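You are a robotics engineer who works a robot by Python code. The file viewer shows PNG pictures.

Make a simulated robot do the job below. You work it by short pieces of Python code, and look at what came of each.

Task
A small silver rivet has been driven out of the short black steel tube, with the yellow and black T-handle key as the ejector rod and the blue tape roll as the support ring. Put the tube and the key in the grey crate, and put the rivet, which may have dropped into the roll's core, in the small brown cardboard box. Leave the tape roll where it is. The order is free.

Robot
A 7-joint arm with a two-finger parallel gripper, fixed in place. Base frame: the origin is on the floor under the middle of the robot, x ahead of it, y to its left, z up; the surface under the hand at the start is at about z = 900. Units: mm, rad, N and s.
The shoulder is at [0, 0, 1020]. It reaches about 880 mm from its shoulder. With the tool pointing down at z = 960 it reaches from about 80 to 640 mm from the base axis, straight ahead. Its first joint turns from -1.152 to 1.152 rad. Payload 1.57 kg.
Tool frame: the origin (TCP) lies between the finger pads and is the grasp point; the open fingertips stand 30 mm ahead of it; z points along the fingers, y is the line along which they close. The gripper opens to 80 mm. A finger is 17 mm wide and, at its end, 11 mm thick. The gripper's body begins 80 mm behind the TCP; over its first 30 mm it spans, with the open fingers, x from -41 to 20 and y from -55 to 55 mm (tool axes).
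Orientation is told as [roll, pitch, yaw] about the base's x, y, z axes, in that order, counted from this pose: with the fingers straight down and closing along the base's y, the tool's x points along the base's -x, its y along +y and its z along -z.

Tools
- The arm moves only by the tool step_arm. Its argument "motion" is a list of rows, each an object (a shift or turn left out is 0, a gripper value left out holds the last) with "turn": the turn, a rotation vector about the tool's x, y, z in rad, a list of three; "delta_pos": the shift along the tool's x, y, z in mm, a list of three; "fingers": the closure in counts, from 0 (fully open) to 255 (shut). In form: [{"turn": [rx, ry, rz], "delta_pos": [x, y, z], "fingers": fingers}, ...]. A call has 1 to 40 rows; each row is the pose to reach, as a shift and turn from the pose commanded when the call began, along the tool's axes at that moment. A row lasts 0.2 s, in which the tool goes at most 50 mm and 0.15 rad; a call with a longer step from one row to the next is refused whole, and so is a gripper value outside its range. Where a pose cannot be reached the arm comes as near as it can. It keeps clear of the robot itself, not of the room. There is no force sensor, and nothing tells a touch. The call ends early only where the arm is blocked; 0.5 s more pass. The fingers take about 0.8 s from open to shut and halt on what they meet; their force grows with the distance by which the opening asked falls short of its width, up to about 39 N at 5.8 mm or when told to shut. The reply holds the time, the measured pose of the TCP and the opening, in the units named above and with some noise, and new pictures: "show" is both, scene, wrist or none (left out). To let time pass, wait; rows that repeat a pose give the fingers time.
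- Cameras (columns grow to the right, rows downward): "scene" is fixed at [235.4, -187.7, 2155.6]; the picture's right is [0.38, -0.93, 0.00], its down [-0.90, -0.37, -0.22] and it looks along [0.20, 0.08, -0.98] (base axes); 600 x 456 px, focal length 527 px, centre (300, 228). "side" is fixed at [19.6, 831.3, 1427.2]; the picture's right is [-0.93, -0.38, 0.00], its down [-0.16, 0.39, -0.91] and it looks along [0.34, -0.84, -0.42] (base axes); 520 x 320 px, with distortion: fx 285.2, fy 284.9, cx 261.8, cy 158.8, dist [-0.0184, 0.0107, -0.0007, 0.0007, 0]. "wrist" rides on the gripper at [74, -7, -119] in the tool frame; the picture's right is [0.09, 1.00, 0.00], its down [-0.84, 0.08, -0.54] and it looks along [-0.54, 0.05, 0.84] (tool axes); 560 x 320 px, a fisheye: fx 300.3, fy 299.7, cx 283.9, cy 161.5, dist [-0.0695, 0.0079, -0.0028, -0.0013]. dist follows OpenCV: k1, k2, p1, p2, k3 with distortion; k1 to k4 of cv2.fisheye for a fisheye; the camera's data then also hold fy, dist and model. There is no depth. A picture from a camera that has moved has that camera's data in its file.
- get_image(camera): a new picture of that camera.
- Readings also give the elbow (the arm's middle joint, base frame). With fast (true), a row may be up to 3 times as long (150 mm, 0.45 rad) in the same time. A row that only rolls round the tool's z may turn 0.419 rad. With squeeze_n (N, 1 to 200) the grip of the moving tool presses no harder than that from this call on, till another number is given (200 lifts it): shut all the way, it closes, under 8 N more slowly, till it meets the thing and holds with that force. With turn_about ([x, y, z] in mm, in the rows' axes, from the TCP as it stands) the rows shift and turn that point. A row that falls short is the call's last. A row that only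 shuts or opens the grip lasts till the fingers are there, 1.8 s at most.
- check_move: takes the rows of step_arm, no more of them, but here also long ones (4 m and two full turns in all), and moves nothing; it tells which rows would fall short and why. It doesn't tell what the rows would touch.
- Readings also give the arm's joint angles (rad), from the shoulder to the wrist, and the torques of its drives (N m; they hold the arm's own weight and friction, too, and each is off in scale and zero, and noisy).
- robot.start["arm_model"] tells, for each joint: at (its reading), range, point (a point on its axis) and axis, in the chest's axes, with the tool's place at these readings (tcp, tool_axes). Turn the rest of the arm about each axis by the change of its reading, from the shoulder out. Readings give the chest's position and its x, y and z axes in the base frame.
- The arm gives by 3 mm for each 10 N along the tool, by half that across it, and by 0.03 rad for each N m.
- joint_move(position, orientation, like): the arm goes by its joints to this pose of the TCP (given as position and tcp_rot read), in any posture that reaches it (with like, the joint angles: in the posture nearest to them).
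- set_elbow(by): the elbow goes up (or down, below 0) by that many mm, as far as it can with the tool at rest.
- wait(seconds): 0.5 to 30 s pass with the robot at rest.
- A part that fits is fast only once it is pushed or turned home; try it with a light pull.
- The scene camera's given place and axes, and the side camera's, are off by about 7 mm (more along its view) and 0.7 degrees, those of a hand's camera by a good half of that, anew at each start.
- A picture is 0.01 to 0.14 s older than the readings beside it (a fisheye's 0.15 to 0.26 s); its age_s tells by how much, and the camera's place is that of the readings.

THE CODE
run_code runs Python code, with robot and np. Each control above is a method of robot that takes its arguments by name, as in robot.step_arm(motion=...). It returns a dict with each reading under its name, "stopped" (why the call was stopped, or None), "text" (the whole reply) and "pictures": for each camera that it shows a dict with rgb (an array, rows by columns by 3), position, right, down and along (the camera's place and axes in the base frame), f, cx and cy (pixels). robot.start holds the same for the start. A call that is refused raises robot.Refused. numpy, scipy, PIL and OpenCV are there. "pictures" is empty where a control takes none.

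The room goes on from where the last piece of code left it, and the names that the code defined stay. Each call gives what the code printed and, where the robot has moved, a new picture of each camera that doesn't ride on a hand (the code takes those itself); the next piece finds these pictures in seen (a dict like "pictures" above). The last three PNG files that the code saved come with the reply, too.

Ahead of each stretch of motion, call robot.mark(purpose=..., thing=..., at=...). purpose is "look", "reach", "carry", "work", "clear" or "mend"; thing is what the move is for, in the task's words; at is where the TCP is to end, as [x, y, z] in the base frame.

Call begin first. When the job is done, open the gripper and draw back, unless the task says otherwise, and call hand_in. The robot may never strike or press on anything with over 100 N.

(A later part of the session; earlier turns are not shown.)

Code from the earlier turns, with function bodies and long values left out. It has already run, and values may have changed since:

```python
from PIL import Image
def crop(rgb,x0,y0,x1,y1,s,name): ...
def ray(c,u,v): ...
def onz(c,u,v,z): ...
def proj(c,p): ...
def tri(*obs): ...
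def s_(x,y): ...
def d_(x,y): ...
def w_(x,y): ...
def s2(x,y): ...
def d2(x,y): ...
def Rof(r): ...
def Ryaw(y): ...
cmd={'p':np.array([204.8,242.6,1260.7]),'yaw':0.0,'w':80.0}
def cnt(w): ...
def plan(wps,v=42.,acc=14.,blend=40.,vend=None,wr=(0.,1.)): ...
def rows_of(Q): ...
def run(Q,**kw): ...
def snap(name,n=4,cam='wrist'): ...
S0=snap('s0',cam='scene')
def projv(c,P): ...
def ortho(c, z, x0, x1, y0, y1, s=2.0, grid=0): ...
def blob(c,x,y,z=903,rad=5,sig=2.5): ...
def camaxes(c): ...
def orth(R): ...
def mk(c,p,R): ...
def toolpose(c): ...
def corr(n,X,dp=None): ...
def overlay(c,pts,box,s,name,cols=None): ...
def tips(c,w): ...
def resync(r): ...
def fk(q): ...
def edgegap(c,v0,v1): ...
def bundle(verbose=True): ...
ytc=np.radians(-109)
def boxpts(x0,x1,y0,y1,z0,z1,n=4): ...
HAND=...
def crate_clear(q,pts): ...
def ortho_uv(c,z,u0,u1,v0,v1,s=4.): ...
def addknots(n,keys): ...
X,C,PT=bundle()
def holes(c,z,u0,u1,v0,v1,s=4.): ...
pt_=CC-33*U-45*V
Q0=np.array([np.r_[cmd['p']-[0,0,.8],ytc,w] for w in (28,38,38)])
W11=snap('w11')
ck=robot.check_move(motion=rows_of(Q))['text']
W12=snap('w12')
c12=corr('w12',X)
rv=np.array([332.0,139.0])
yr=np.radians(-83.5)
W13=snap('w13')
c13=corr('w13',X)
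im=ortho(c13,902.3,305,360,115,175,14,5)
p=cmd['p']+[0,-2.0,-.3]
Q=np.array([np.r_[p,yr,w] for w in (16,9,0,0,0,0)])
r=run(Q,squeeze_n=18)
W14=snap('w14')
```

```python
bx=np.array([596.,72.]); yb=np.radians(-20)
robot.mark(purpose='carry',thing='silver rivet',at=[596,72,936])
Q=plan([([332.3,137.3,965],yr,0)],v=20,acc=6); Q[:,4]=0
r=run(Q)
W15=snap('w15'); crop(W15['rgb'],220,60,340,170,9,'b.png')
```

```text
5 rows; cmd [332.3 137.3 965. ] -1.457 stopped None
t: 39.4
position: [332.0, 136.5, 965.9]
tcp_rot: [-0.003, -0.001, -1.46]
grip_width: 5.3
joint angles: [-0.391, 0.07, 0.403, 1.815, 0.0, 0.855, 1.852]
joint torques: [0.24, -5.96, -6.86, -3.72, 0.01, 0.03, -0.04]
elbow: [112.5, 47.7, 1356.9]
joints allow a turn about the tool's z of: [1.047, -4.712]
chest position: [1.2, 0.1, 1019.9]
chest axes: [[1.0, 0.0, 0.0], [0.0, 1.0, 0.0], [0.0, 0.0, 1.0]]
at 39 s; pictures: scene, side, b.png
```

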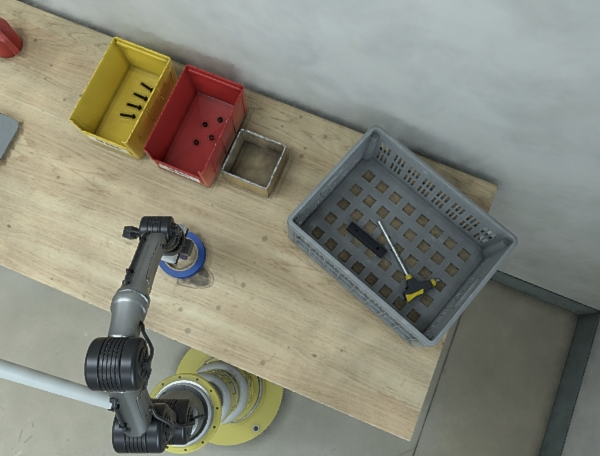

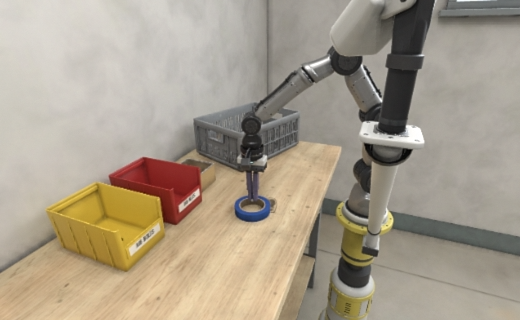

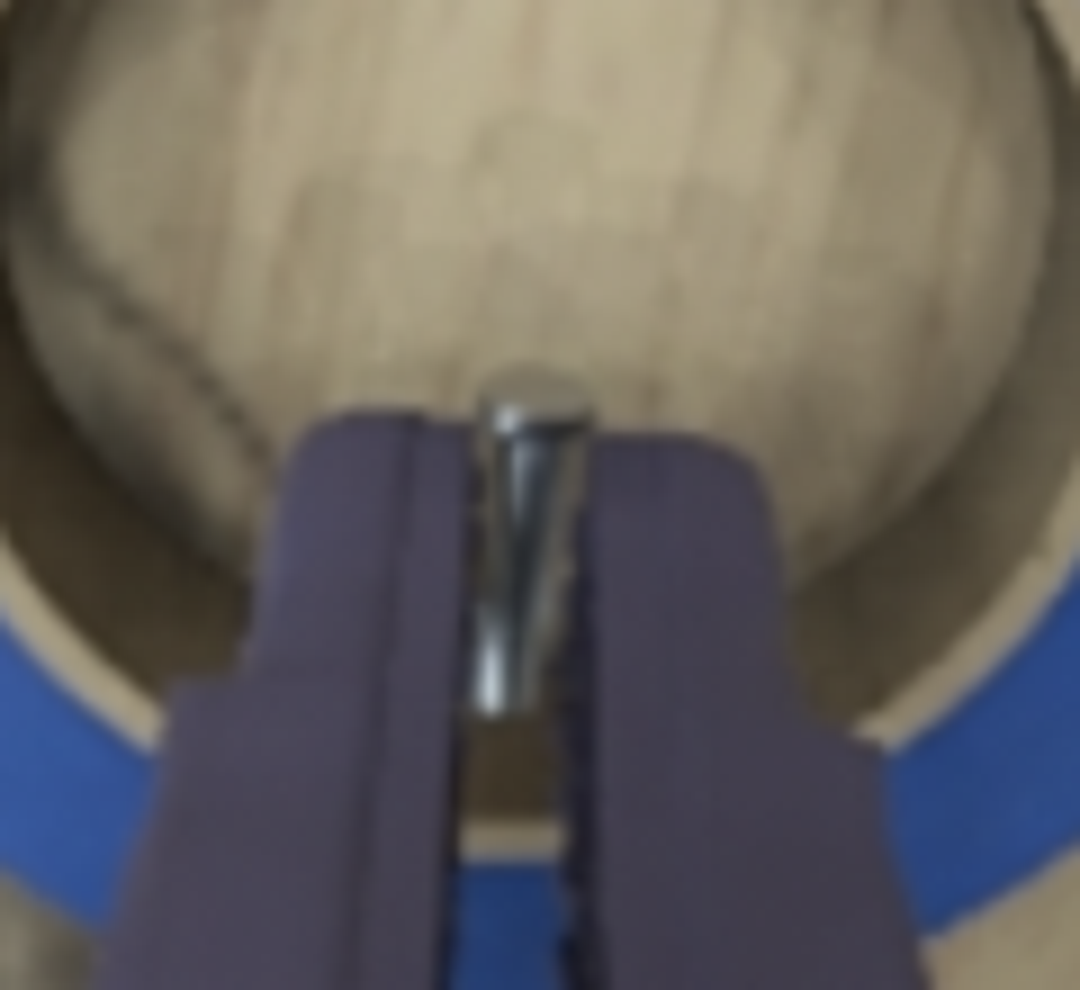

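```python
yb=np.radians(-30)
Q=plan([([345,132,1020],yr+.1,0),([*bx,1028],yb,0),([*bx,975],yb,0)],v=36,acc=9,blend=[40,32],vend=6); Q[:,4]=0
print(Q.round(1))
ck=robot.check_move(motion=rows_of(Q)+rows_of([np.r_[bx,933,yb,0]]))['text']; assert 'every row' in ck,ck
r=run(Q)
W16=snap('w16'); crop(W16['rgb'],0,0,560,320,2.4,'a.png')
c16=corr('w16',X)
Image.fromarray(np.clip(np.hstack([ortho(c16,904,530,680,0,150,5,10),ortho(c16,967,530,680,0,150,5,10)])*1.3,0,255).astype(np.uint8)).save('b.png')
print(c16['position'])
```

```text
[[ 333.6  136.8  970.6   -1.4    0. ]
 [ 336.8  135.4  984.    -1.4    0. ]
 [ 345.8  132.5 1003.5   -1.4    0. ]
 [ 369.1  126.3 1019.1   -1.3    0. ]
 [ 401.6  118.5 1021.8   -1.2    0. ]
 [ 434.6  110.6 1022.9   -1.1    0. ]
 [ 467.5  102.7 1023.9   -1.     0. ]
 [ 500.5   94.8 1025.    -0.8    0. ]
 [ 533.5   86.9 1026.    -0.7    0. ]
 [ 563.4   79.8 1027.    -0.6    0. ]
 [ 586.9   74.2 1020.9   -0.6    0. ]
 [ 595.5   72.1 1003.4   -0.5    0. ]
 [ 596.    72.   988.6   -0.5    0. ]
 [ 596.    72.   979.1   -0.5    0. ]
 [ 596.    72.   975.    -0.5    0. ]]
15 rows; cmd [596.  72. 975.] -0.524 stopped None
t: 42.7
position: [595.3, 72.1, 975.9]
tcp_rot: [0.005, 0.001, -0.524]
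grip_width: 5.3
joint angles: [-0.119, 0.878, 0.077, 0.803, 0.005, 1.382, 0.642]
joint torques: [0.36, -13.42, -9.2, -4.18, 0.1, -0.06, -0.06]
elbow: [307.6, 36.4, 1223.2]
joints allow a turn about the tool's z of: [2.269, -3.665]
chest position: [1.2, 0.1, 1019.9]
chest axes: [[1.0, 0.0, 0.0], [0.0, 1.0, 0.0], [0.0, 0.0, 1.0]]
[ 532.3795  104.8391 1099.5025]
at 43 s; pictures: scene, side, a.png, b.png
```

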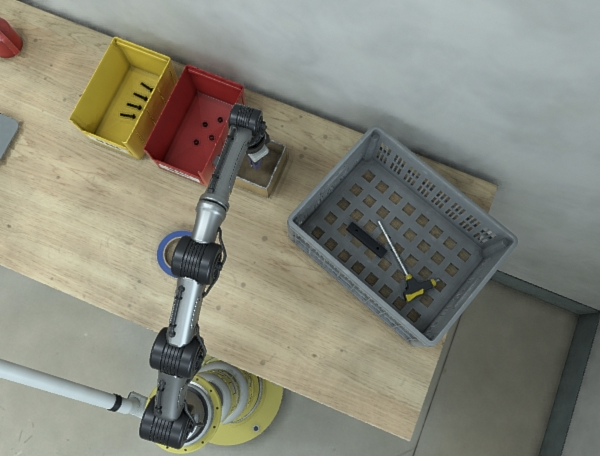

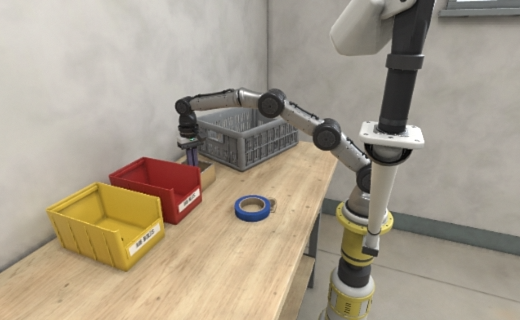

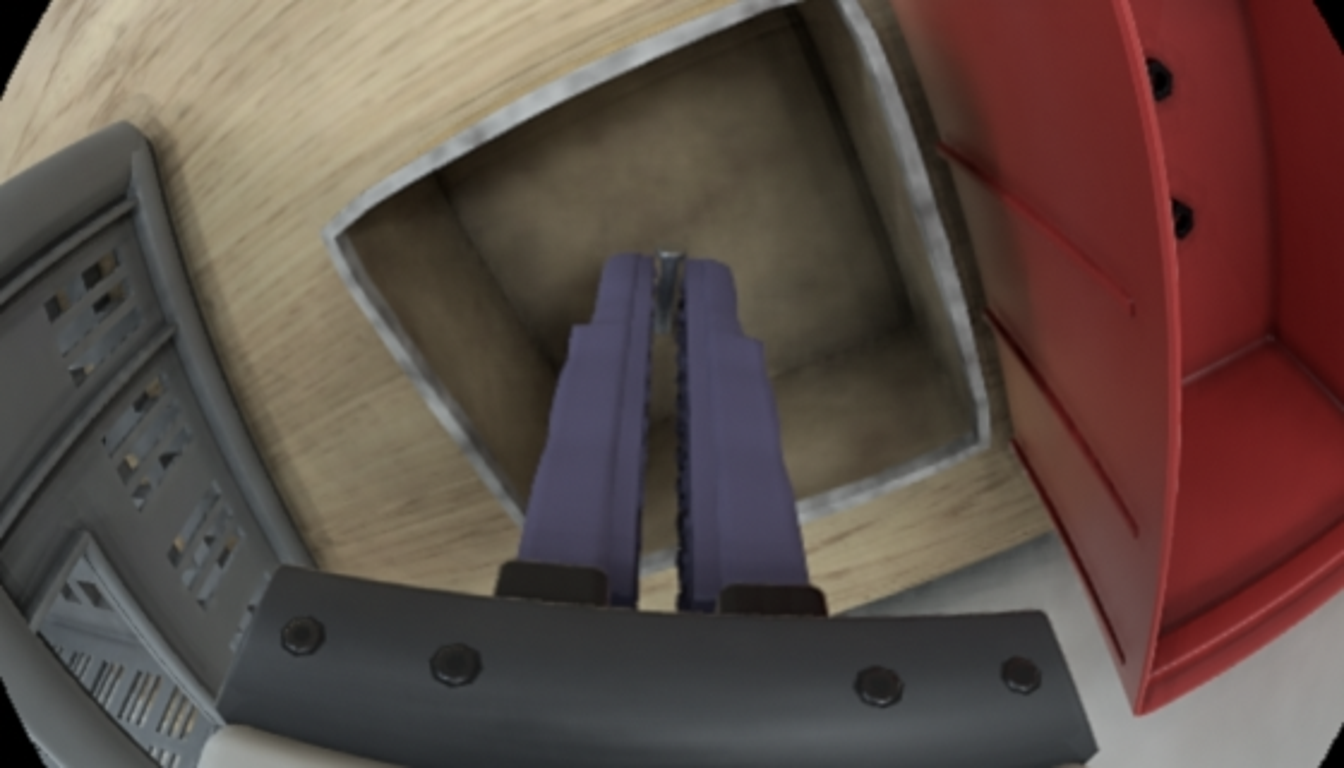

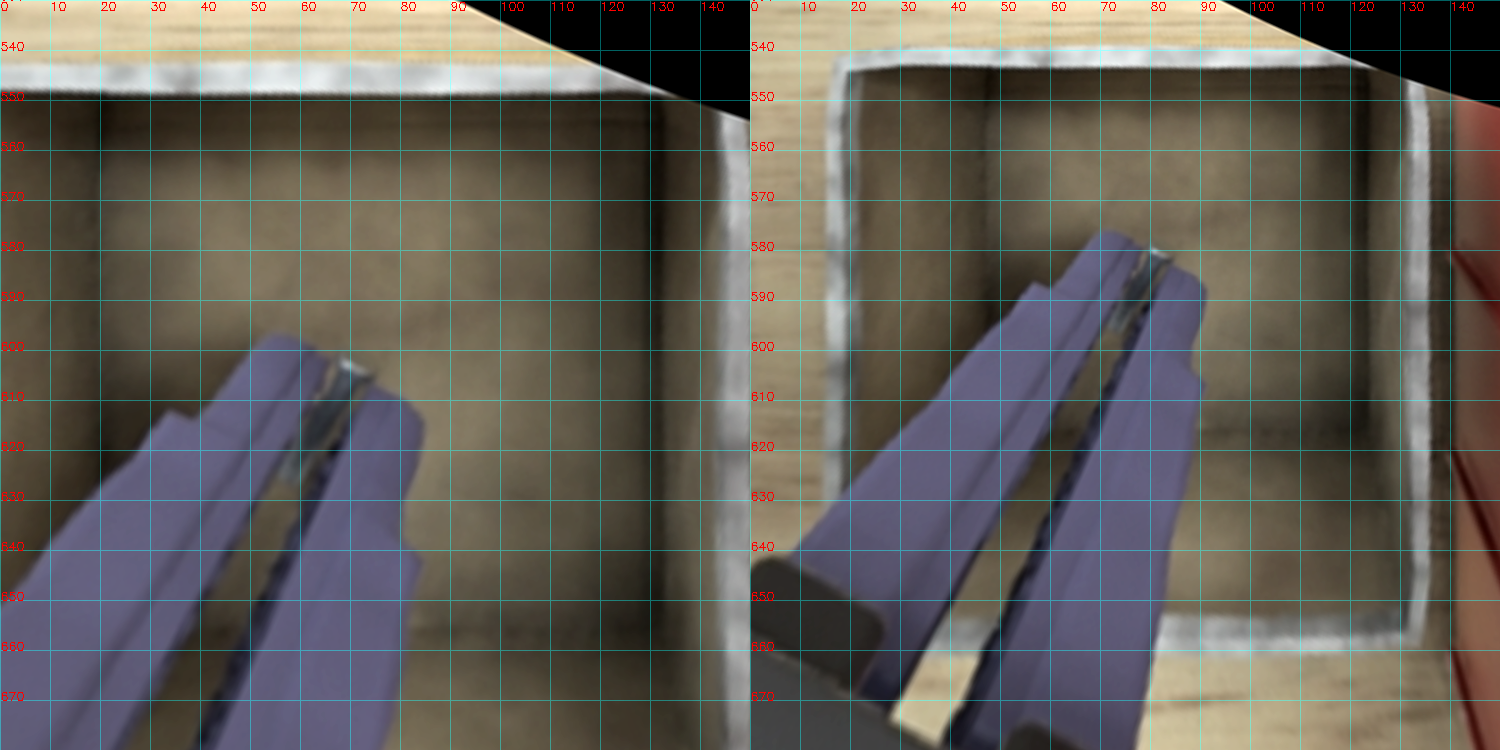

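```python
Q=plan([([597,73,936],yb,0)],v=18,acc=8,vend=3); Q[:,4]=0
r=run(Q)
W17=snap('w17'); crop(W17['rgb'],200,40,360,190,6,'a.png')
assert not r['stopped'] and r['position'][2]<939
robot.mark(purpose='clear',thing='silver rivet',at=[597,73,936])
r=run(np.array([np.r_[cmd['p'],yb,w] for w in (12,22,22)]))
W18=snap('w18'); crop(W18['rgb'],200,40,360,190,6,'b.png')
```

```text
6 rows; cmd [597.  73. 936.] -0.524 stopped None
t: 44.2
position: [597.8, 74.7, 937.4]
tcp_rot: [0.005, -0.001, -0.524]
grip_width: 5.3
joint angles: [-0.122, 0.883, 0.126, 0.848, 0.005, 1.281, 0.644]
joint torques: [0.23, -13.27, -9.22, -3.93, 0.0, -0.1, -0.03]
elbow: [311.2, 39.3, 1206.9]
joints allow a turn about the tool's z of: [2.269, -3.665]
chest position: [1.2, 0.1, 1019.9]
chest axes: [[1.0, 0.0, 0.0], [0.0, 1.0, 0.0], [0.0, 0.0, 1.0]]
3 rows; cmd [597.  73. 936.] -0.524 stopped None
t: 45.4
position: [597.8, 74.6, 937.3]
tcp_rot: [0.005, -0.001, -0.524]
grip_width: 22.3
joint angles: [-0.122, 0.883, 0.126, 0.848, 0.005, 1.281, 0.644]
joint torques: [0.21, -13.11, -9.31, -4.17, 0.0, -0.01, -0.02]
elbow: [311.2, 39.3, 1206.9]
joints allow a turn about the tool's z of: [2.269, -3.665]
chest position: [1.2, 0.1, 1019.9]
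chest axes: [[1.0, 0.0, 0.0], [0.0, 1.0, 0.0], [0.0, 0.0, 1.0]]
at 45 s; pictures: scene, side, a.png, b.png
```

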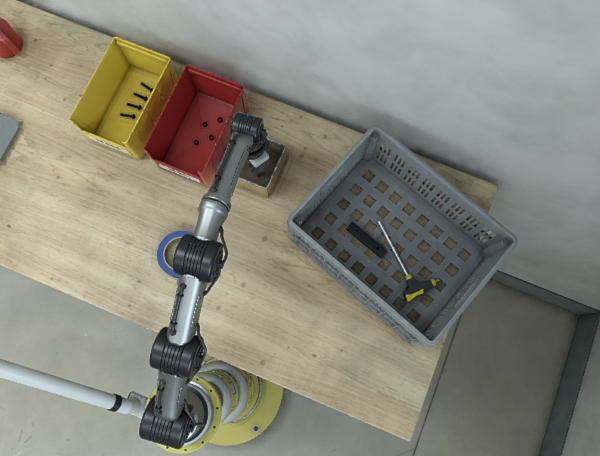

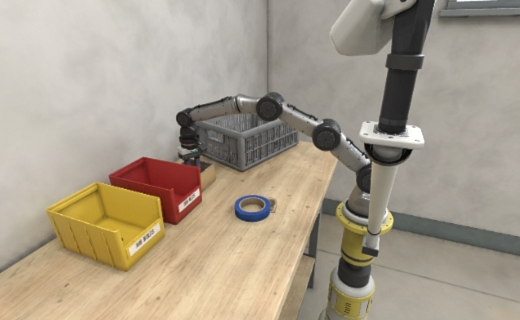

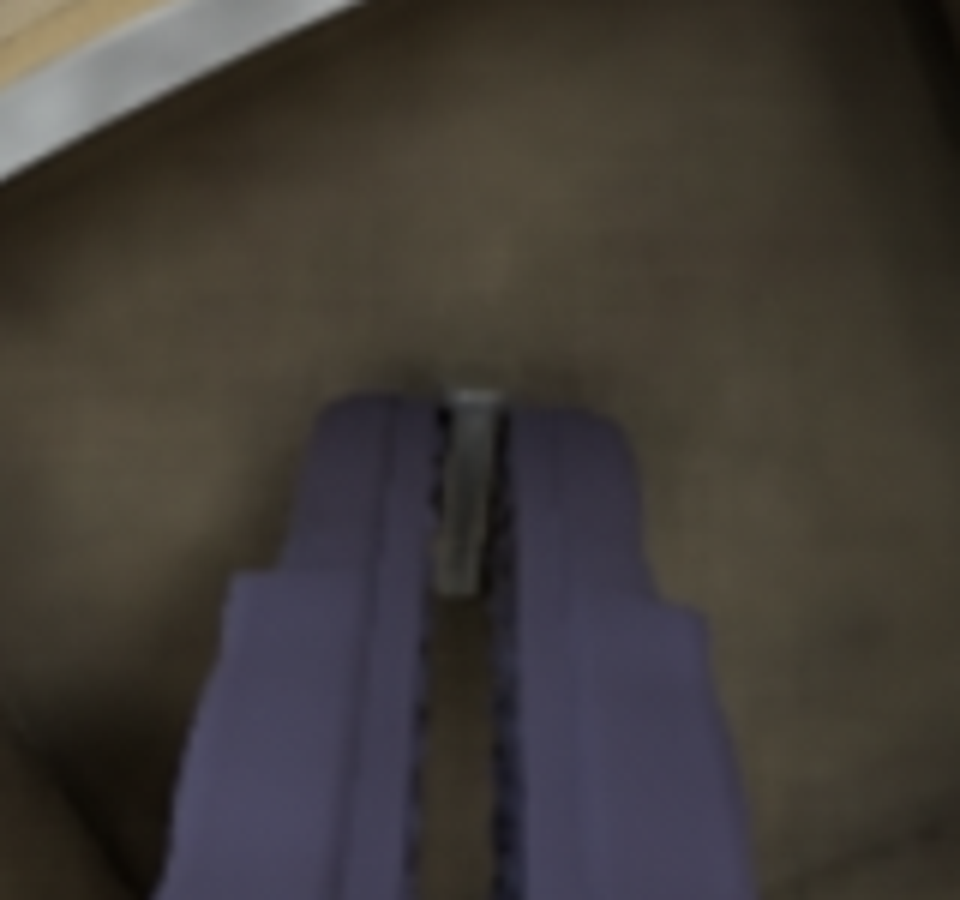

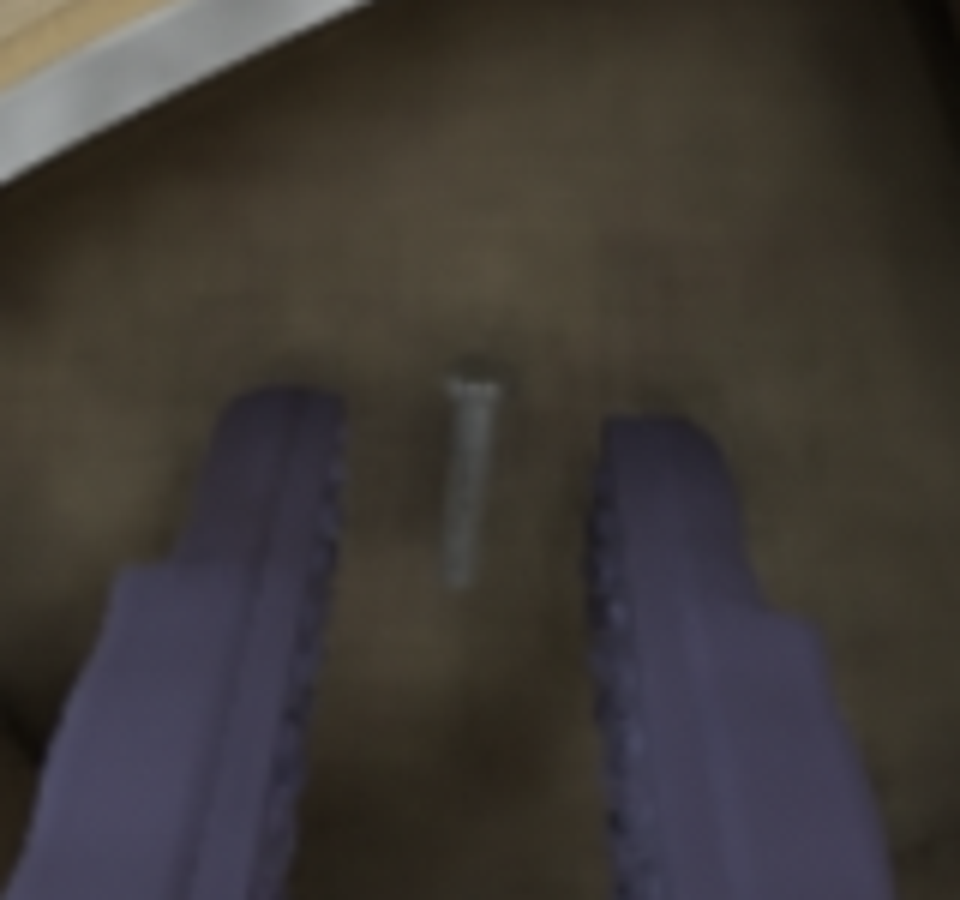

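```python
robot.mark(purpose='clear',thing='silver rivet',at=[450,110,1150])
Q=plan([([597,73,1060],yb,22),([450,110,1150],yb,22)],v=42,acc=12,blend=45)
Q[:,4]=np.where(Q[:,2]>1030,80,22)
ck=robot.check_move(motion=rows_of(Q))['text']; assert 'every row' in ck,ck
r=run(Q,squeeze_n=200)
WE=snap('we'); SE=snap('se',n=6,cam='scene')
crop(WE['rgb'],0,0,560,320,2.4,'a.png')
crop(SE['rgb'],210,115,300,205,9,'b.png')
Image.fromarray(np.hstack([SE['rgb'],np.clip(np.abs(SE['rgb'].astype(int)*S0['rgb'].mean()/SE['rgb'].mean()-S0['rgb'])*3,0,255).astype(np.uint8)])).save('c.png')
```

```text
11 rows; cmd [ 450.  110. 1150.] -0.524 stopped None
t: 48.0
position: [449.3, 109.2, 1150.6]
tcp_rot: [-0.001, 0.002, -0.524]
grip_width: 80.0
joint angles: [-0.239, 0.375, 0.061, 1.154, 0.002, 1.553, 0.763]
joint torques: [0.3, -8.34, -7.43, -4.45, 0.1, 0.07, -0.07]
elbow: [165.7, 42.6, 1349.0]
joints allow a turn about the tool's z of: [2.094, -3.665]
chest position: [1.2, 0.1, 1019.9]
chest axes: [[1.0, 0.0, 0.0], [0.0, 1.0, 0.0], [0.0, 0.0, 1.0]]
at 48 s; pictures: scene, side, a.png, b.png, c.png
```

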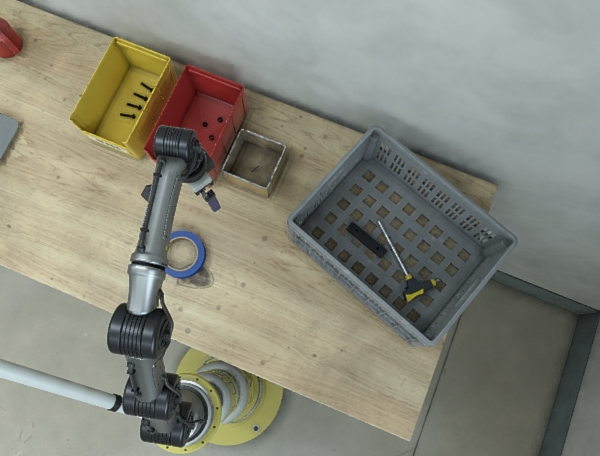

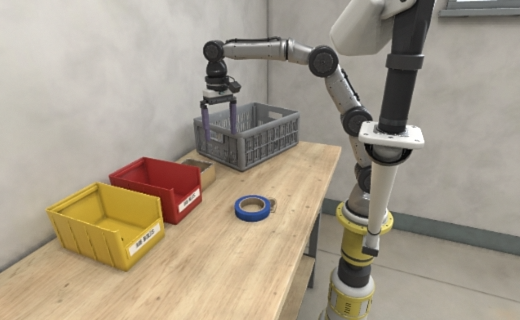

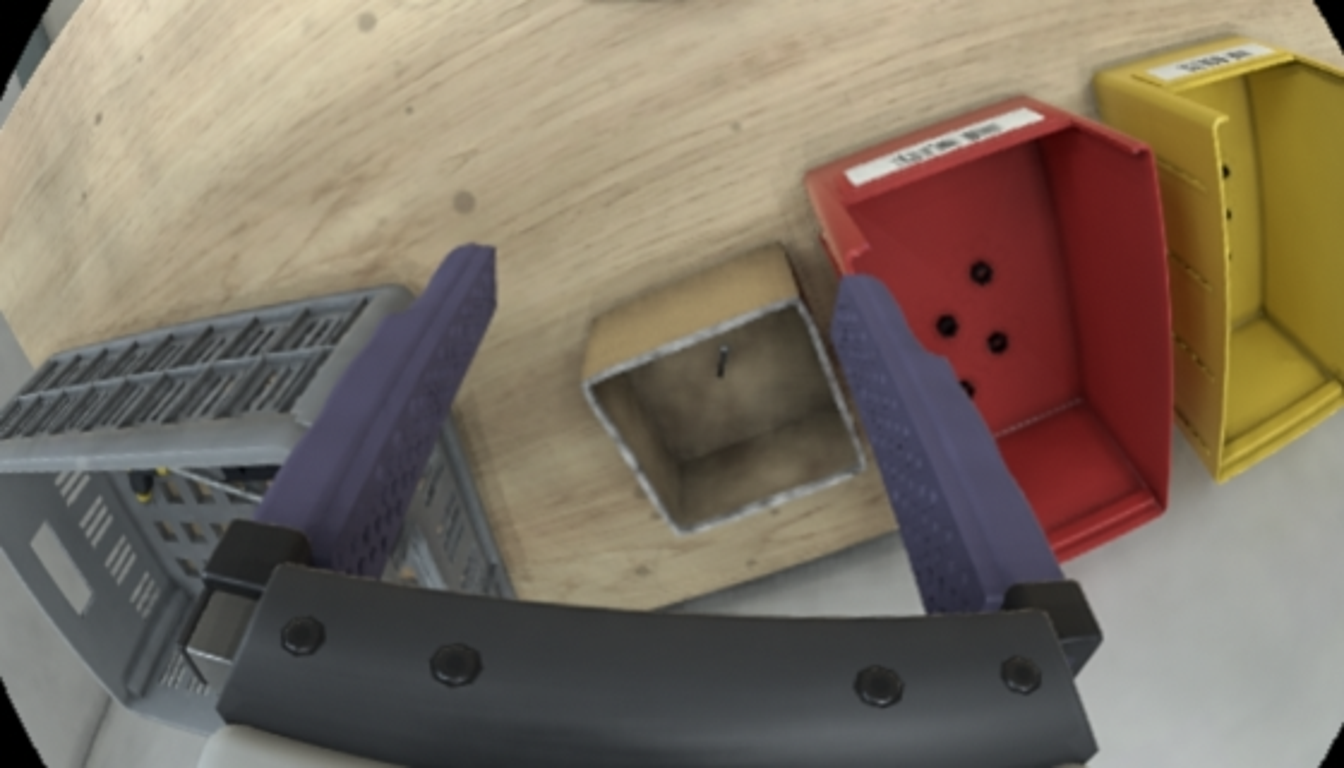

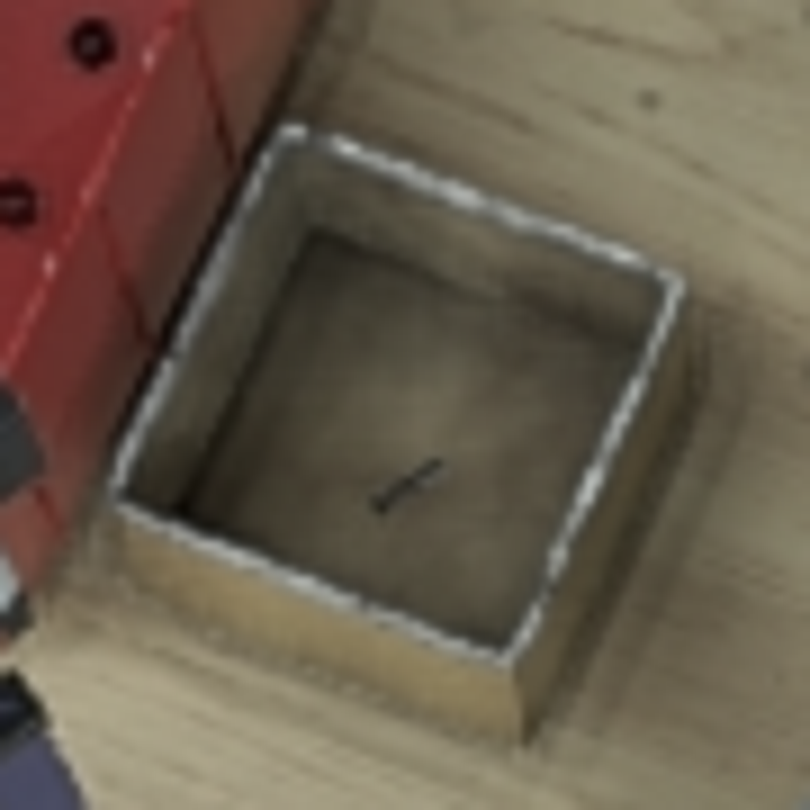

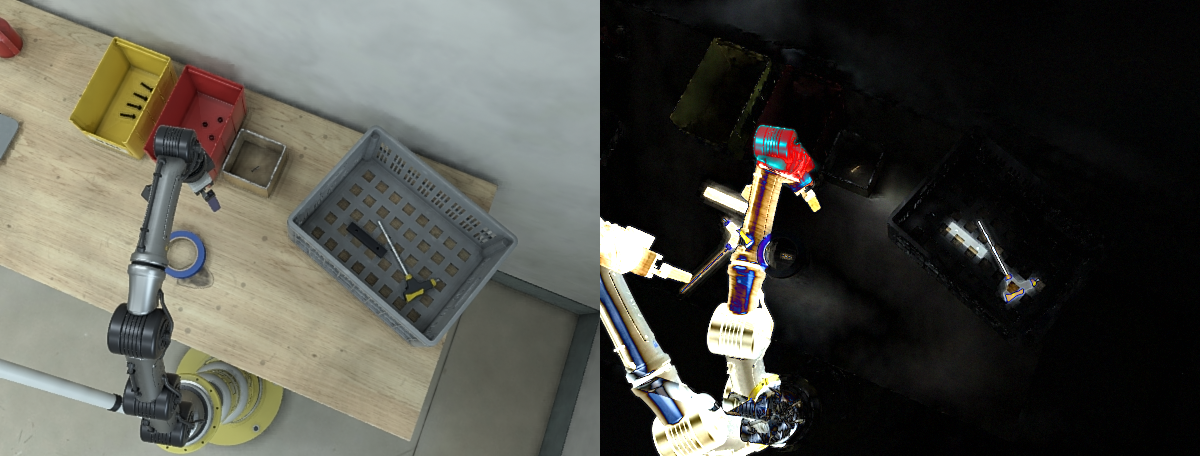

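Request:
hand_in()

```text
Handed in.
```

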